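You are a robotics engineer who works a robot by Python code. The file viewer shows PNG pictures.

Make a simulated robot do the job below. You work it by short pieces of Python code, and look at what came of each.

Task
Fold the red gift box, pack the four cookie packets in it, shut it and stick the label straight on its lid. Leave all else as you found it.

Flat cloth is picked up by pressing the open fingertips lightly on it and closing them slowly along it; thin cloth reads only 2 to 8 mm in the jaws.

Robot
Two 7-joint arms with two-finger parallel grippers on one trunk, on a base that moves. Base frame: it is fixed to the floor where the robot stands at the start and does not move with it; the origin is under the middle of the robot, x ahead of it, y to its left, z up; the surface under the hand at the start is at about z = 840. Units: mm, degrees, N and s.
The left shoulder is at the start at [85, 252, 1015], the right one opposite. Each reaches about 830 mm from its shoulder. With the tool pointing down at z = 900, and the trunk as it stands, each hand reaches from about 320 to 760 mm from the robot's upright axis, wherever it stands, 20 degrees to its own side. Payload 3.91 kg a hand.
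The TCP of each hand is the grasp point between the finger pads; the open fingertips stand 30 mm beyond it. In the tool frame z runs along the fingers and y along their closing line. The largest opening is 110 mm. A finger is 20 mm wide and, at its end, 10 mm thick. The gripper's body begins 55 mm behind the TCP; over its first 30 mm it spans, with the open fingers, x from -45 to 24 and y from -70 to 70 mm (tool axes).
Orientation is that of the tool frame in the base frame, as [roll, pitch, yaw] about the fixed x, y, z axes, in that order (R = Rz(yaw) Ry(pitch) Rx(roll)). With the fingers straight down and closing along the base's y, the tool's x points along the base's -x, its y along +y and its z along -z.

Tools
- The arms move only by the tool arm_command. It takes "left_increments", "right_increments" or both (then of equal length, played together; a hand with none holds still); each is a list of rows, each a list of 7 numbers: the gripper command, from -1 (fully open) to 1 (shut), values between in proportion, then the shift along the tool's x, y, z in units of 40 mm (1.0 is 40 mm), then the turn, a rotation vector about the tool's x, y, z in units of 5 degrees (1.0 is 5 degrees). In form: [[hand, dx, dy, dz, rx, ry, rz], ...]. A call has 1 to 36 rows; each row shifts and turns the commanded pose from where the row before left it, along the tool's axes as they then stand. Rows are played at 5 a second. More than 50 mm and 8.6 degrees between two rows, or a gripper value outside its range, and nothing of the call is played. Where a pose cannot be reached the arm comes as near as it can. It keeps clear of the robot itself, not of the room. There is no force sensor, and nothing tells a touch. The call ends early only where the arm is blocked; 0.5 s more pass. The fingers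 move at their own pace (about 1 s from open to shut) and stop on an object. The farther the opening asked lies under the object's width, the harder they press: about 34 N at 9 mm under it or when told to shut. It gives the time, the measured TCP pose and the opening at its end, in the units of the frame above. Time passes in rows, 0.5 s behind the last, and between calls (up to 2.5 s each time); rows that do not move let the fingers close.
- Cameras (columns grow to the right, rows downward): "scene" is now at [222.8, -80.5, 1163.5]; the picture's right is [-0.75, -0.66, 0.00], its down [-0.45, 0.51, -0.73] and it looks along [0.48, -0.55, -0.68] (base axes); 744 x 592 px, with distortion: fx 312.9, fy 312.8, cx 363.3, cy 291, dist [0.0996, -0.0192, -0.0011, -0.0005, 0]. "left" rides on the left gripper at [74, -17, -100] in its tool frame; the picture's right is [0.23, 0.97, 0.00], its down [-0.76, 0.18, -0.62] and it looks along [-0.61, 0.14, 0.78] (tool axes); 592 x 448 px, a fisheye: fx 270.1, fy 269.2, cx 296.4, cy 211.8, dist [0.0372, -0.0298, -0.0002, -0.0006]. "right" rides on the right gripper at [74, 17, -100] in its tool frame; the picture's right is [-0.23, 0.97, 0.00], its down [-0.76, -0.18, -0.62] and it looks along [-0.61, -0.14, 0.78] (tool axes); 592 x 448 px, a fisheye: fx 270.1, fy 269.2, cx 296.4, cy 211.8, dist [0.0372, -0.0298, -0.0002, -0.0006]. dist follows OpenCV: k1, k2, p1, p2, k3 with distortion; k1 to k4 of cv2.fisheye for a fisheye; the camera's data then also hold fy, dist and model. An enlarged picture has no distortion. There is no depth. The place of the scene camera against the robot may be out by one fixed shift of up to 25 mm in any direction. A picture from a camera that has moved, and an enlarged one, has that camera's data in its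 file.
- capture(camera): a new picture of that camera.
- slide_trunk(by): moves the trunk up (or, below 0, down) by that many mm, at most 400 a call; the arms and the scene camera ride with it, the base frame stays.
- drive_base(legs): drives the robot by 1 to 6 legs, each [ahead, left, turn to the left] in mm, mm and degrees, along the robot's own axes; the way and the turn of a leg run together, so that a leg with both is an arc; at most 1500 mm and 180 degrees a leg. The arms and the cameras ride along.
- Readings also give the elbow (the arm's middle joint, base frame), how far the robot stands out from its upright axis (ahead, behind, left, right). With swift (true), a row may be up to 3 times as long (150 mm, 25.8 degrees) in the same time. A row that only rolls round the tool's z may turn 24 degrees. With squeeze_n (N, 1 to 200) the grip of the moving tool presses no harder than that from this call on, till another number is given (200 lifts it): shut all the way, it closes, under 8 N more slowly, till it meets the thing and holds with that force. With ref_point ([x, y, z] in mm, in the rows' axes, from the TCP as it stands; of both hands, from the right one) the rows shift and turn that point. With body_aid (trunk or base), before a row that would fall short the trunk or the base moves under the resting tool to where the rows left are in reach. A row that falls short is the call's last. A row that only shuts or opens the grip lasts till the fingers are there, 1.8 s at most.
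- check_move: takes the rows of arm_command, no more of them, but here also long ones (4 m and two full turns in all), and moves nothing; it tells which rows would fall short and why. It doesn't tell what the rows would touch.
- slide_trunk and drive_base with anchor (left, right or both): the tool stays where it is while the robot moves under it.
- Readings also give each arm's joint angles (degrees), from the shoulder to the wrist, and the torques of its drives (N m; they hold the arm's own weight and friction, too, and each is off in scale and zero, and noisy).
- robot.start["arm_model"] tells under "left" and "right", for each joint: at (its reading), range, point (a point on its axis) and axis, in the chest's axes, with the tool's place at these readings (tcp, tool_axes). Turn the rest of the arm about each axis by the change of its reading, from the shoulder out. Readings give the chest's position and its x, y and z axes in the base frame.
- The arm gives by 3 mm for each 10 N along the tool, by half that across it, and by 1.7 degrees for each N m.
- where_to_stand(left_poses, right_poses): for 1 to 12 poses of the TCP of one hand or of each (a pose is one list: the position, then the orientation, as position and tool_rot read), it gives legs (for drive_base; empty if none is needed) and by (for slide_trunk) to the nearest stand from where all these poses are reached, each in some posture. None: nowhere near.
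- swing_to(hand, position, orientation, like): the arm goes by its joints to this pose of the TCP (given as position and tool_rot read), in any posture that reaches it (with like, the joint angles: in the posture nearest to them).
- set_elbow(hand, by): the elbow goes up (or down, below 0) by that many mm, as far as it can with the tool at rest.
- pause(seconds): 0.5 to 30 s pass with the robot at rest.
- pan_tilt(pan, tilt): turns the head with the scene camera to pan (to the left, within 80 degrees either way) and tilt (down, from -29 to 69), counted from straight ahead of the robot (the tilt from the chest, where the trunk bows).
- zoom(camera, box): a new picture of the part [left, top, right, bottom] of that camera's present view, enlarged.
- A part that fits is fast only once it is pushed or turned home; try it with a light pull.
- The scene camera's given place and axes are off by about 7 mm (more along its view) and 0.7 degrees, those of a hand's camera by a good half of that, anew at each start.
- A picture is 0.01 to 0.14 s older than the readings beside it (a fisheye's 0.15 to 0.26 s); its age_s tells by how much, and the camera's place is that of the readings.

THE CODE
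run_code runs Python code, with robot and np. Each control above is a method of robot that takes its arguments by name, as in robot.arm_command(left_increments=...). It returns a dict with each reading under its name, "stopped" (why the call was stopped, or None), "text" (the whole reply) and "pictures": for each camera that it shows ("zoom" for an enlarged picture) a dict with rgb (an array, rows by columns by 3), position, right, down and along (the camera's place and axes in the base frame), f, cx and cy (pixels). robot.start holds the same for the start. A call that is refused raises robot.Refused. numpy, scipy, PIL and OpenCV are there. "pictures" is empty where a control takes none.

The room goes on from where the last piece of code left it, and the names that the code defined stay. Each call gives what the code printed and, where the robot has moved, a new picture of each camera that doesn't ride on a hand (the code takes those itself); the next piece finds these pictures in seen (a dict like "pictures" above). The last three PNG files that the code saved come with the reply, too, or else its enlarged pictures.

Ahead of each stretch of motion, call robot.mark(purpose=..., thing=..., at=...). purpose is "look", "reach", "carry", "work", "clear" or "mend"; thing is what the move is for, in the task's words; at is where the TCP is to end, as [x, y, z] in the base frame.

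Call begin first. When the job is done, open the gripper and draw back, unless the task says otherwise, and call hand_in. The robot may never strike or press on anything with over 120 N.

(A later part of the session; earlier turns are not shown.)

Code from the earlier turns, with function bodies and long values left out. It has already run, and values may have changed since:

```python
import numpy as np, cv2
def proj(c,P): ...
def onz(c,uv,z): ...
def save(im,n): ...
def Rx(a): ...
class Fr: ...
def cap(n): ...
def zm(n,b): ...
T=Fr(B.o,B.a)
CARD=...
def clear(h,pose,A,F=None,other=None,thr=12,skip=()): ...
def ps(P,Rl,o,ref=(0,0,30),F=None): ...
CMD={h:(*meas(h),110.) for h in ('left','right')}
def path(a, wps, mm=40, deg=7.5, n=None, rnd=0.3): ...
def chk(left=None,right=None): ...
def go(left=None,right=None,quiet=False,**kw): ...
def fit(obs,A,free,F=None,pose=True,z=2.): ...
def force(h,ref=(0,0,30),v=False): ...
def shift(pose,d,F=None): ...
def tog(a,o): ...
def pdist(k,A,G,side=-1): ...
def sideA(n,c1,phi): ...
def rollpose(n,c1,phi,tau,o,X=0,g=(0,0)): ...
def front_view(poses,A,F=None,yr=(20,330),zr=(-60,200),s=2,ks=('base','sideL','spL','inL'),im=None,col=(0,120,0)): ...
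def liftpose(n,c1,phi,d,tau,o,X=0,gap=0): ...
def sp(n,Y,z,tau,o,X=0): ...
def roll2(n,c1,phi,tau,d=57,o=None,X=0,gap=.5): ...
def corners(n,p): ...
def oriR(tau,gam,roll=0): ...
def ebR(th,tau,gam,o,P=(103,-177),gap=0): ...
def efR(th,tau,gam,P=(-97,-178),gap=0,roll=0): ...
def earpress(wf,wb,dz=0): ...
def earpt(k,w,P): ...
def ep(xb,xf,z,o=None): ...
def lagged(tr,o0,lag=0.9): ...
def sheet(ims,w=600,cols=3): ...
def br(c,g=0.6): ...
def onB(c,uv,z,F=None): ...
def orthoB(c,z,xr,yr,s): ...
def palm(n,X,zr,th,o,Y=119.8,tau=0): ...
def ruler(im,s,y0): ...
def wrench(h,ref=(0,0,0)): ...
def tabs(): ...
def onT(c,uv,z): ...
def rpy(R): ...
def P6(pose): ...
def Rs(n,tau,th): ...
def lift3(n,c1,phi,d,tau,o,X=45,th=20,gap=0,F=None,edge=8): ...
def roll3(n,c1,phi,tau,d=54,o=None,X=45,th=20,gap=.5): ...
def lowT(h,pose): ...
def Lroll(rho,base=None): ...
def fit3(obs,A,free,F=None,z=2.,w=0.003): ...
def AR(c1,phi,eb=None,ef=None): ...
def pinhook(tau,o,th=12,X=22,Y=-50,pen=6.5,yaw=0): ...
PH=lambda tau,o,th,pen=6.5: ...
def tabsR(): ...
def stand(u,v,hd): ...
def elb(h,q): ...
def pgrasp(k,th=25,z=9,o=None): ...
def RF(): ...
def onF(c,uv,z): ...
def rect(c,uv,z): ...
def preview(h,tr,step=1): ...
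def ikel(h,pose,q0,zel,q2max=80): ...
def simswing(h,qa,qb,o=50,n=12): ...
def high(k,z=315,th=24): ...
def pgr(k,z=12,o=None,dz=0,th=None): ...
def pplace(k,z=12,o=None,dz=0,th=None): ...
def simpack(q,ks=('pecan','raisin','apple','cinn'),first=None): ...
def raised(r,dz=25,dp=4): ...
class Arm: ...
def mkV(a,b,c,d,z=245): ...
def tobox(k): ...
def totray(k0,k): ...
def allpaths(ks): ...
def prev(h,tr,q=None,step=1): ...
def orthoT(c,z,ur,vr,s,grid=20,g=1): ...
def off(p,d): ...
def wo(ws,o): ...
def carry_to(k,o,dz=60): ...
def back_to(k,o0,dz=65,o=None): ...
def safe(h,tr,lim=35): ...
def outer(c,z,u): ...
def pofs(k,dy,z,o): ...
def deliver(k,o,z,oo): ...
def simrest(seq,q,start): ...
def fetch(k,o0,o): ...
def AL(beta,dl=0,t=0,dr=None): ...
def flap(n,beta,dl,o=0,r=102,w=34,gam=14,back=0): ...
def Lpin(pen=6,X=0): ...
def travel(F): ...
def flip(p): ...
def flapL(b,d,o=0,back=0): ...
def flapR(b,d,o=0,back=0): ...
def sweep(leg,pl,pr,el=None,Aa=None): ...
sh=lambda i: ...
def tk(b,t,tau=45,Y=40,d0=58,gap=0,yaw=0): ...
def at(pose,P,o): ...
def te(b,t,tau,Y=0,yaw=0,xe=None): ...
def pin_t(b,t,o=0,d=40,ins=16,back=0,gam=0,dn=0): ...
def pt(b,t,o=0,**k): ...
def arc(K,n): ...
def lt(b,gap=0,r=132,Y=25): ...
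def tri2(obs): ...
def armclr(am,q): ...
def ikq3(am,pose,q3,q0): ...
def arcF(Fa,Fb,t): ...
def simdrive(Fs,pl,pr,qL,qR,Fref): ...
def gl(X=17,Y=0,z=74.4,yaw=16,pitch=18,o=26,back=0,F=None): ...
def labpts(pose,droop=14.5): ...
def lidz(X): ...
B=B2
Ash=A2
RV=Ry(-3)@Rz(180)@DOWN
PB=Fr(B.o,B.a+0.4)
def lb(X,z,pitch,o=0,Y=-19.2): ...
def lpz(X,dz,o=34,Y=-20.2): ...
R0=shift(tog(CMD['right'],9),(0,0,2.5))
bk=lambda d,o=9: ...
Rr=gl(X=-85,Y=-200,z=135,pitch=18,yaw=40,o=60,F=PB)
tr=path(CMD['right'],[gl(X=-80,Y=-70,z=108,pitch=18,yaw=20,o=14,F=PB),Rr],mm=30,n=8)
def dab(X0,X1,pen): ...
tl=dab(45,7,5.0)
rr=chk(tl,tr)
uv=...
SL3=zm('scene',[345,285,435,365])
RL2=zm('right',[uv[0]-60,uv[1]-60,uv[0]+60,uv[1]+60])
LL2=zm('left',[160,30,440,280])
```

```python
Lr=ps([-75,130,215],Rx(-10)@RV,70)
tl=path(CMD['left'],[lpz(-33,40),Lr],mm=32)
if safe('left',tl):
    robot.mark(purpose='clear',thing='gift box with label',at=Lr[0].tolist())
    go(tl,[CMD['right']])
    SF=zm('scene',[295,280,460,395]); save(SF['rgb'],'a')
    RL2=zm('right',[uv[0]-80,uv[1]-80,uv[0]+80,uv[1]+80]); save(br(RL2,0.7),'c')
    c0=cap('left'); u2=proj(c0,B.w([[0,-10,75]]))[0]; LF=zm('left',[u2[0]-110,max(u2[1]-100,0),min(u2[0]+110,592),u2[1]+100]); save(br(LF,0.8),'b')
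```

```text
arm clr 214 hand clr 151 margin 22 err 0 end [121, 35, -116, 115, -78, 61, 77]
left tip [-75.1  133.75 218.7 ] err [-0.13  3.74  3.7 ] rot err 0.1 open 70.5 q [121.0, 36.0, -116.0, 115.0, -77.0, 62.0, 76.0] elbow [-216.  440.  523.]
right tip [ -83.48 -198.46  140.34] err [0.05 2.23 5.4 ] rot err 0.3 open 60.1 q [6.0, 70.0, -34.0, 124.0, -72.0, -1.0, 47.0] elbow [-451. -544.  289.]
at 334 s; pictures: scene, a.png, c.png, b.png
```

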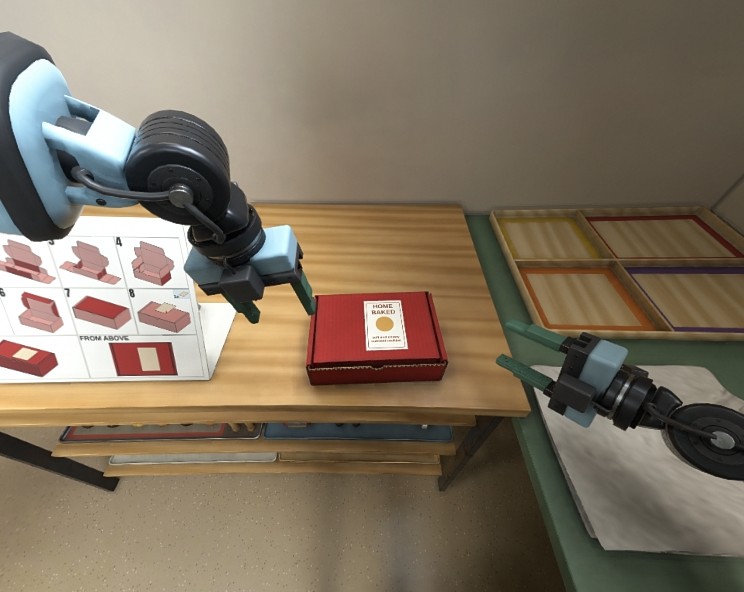

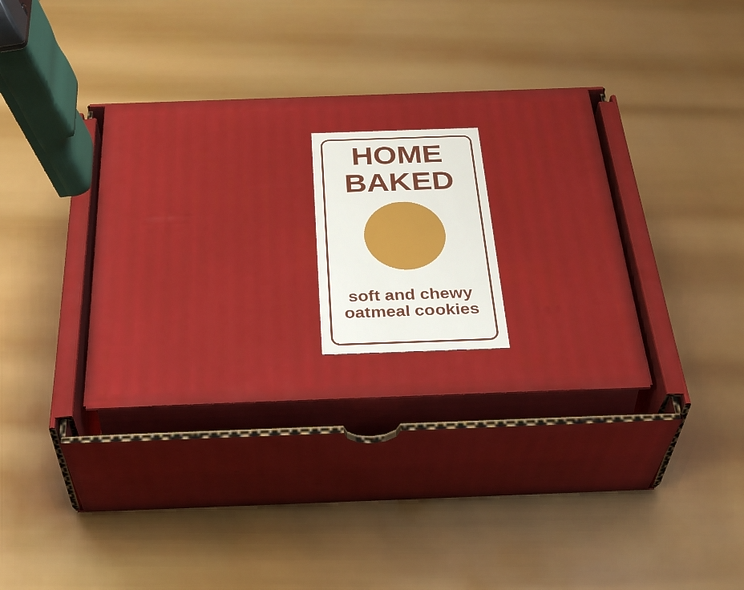

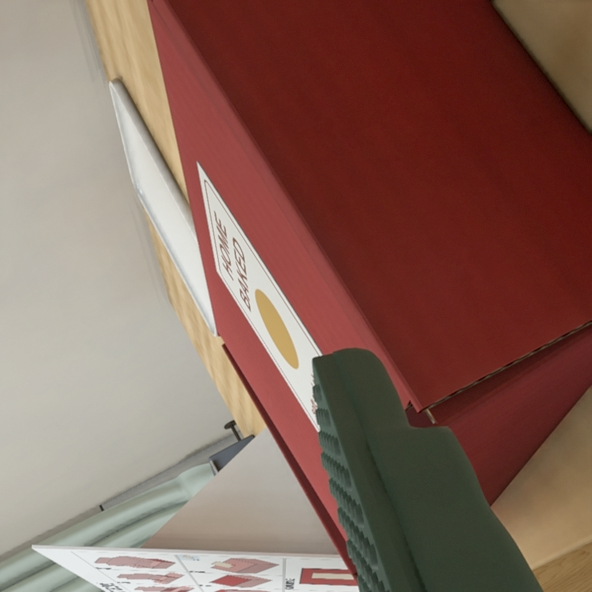

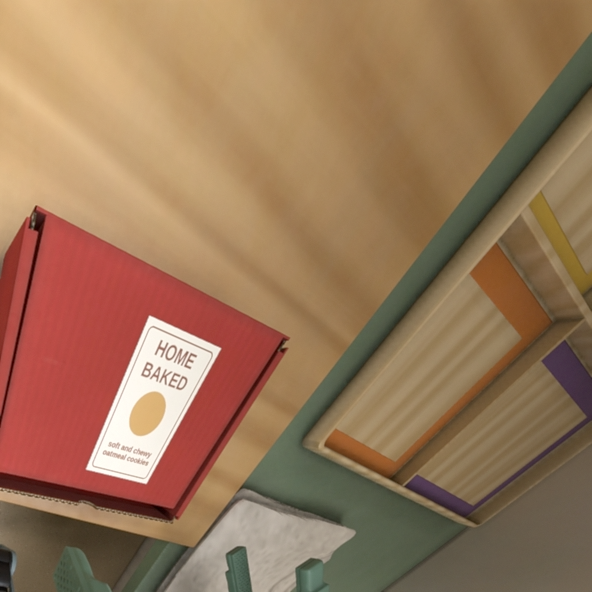

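```python
H=cv2.getPerspectiveTransform(np.float32([(105,104),(590,88),(653,388),(83,409)]),np.float32([(85.5,113),(85.5,-113),(-71,-113),(-71,113)]))
Lc=cv2.perspectiveTransform(np.float32([[(311,133),(478,128),(510,348),(322,354)]]),H)[0]; print(Lc.round(1),'centre',Lc.mean(0).round(1))
ax=(Lc[0]+Lc[1]-Lc[2]-Lc[3]); print('label angle',np.degrees(np.arctan2(ax[1],ax[0])).round(2))
obs=[(SF,'front',(-79,120),(78,512),0),(SF,'front',(-152,120),(56,438),2),(SF,'front',(-152,120),(56,444),0),(SF,'front',(-79,-120),(654,489),0),(SF,'front',(-152,-120),(683,412),2),(SF,'front',(-152,-120),(683,418),0),
(SF,'back',(152,120),(88,105),0),(SF,'back',(152,-120),(605,88),0),(SF,'lid',(306.5,112),(83,409),0),(SF,'lid',(306.5,-112),(653,388),0)]
B2,A2=fit(obs,Ash,['front','back','lid'])
c=cap('scene'); print('card corner',T.l(onz(c,(209,380),T.o[2])).round())
im=c['rgb'].copy()
for u in proj(c,T.w(CARD[::7])).astype(int):
    if 0<=u[0]<744 and 0<=u[1]<592: im[u[1],u[0]]=(0,255,255)
save(im,'a')
Z=zm('scene',[298,345,348,390]); Z2=zm('scene',[410,340,460,385]); save(br(Z,0.55),'b'); save(br(Z2,0.55),'c')
```

```text
[[ 64.2  18.1]
 [ 63.9 -58.2]
 [-50.6 -58.5]
 [-50.3  17.8]] centre [  6.8 -20.2]
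label angle 0.17
fit: T pos [-6.2  1.5  0. ] yaw 3.2 {'front': 85.3, 'efL': 90.0, 'efR': 90.0, 'ebR': 90.0, 'back': 85.6, 'lid': 96.0, 'tuck': 84.0, 'ebL': 90.0, 'sideL': 90.0, 'spL': 90.0, 'inL': 90.0, 'sideR': 90.0, 'spR': 90.0, 'inR': 90.0, 'dustL': 88.0, 'dustR': 88.0} rms 0.94 max 3.2
card corner [[-80. 318.   0.]]
at 334 s; pictures: a.png, b.png, c.png
```

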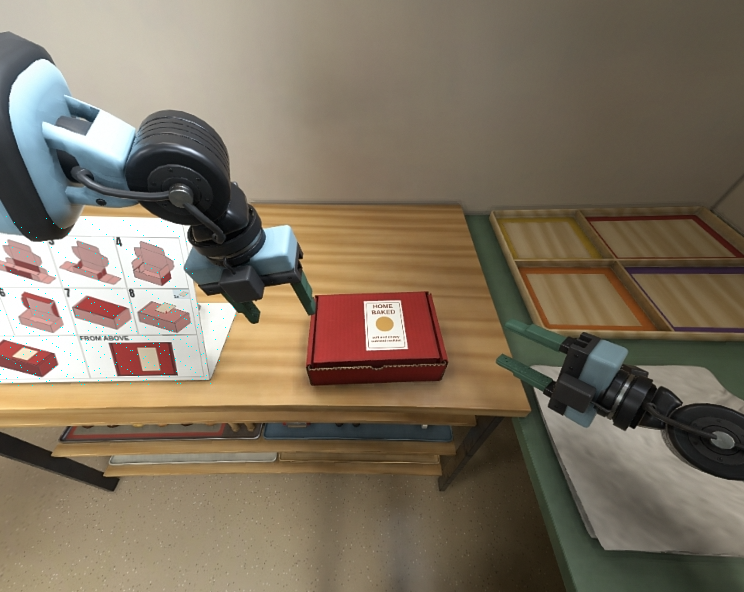

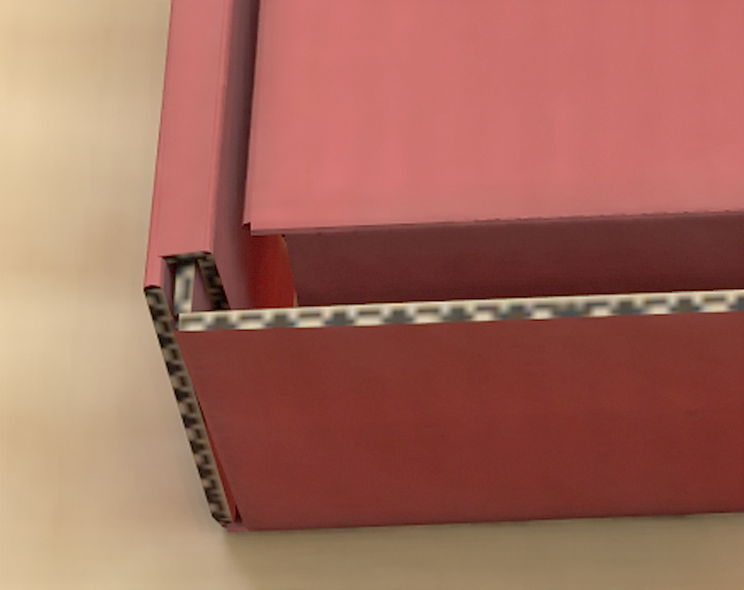

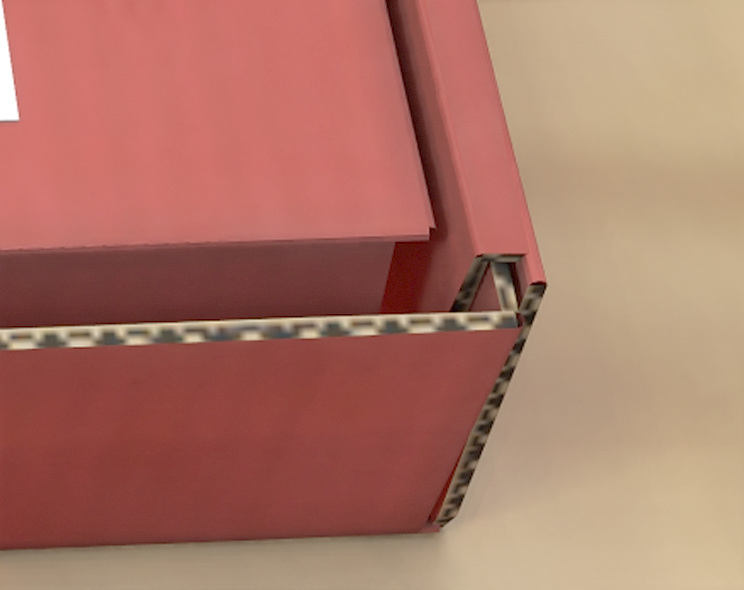

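Request:
hand_in()

```text
Handed in.
```

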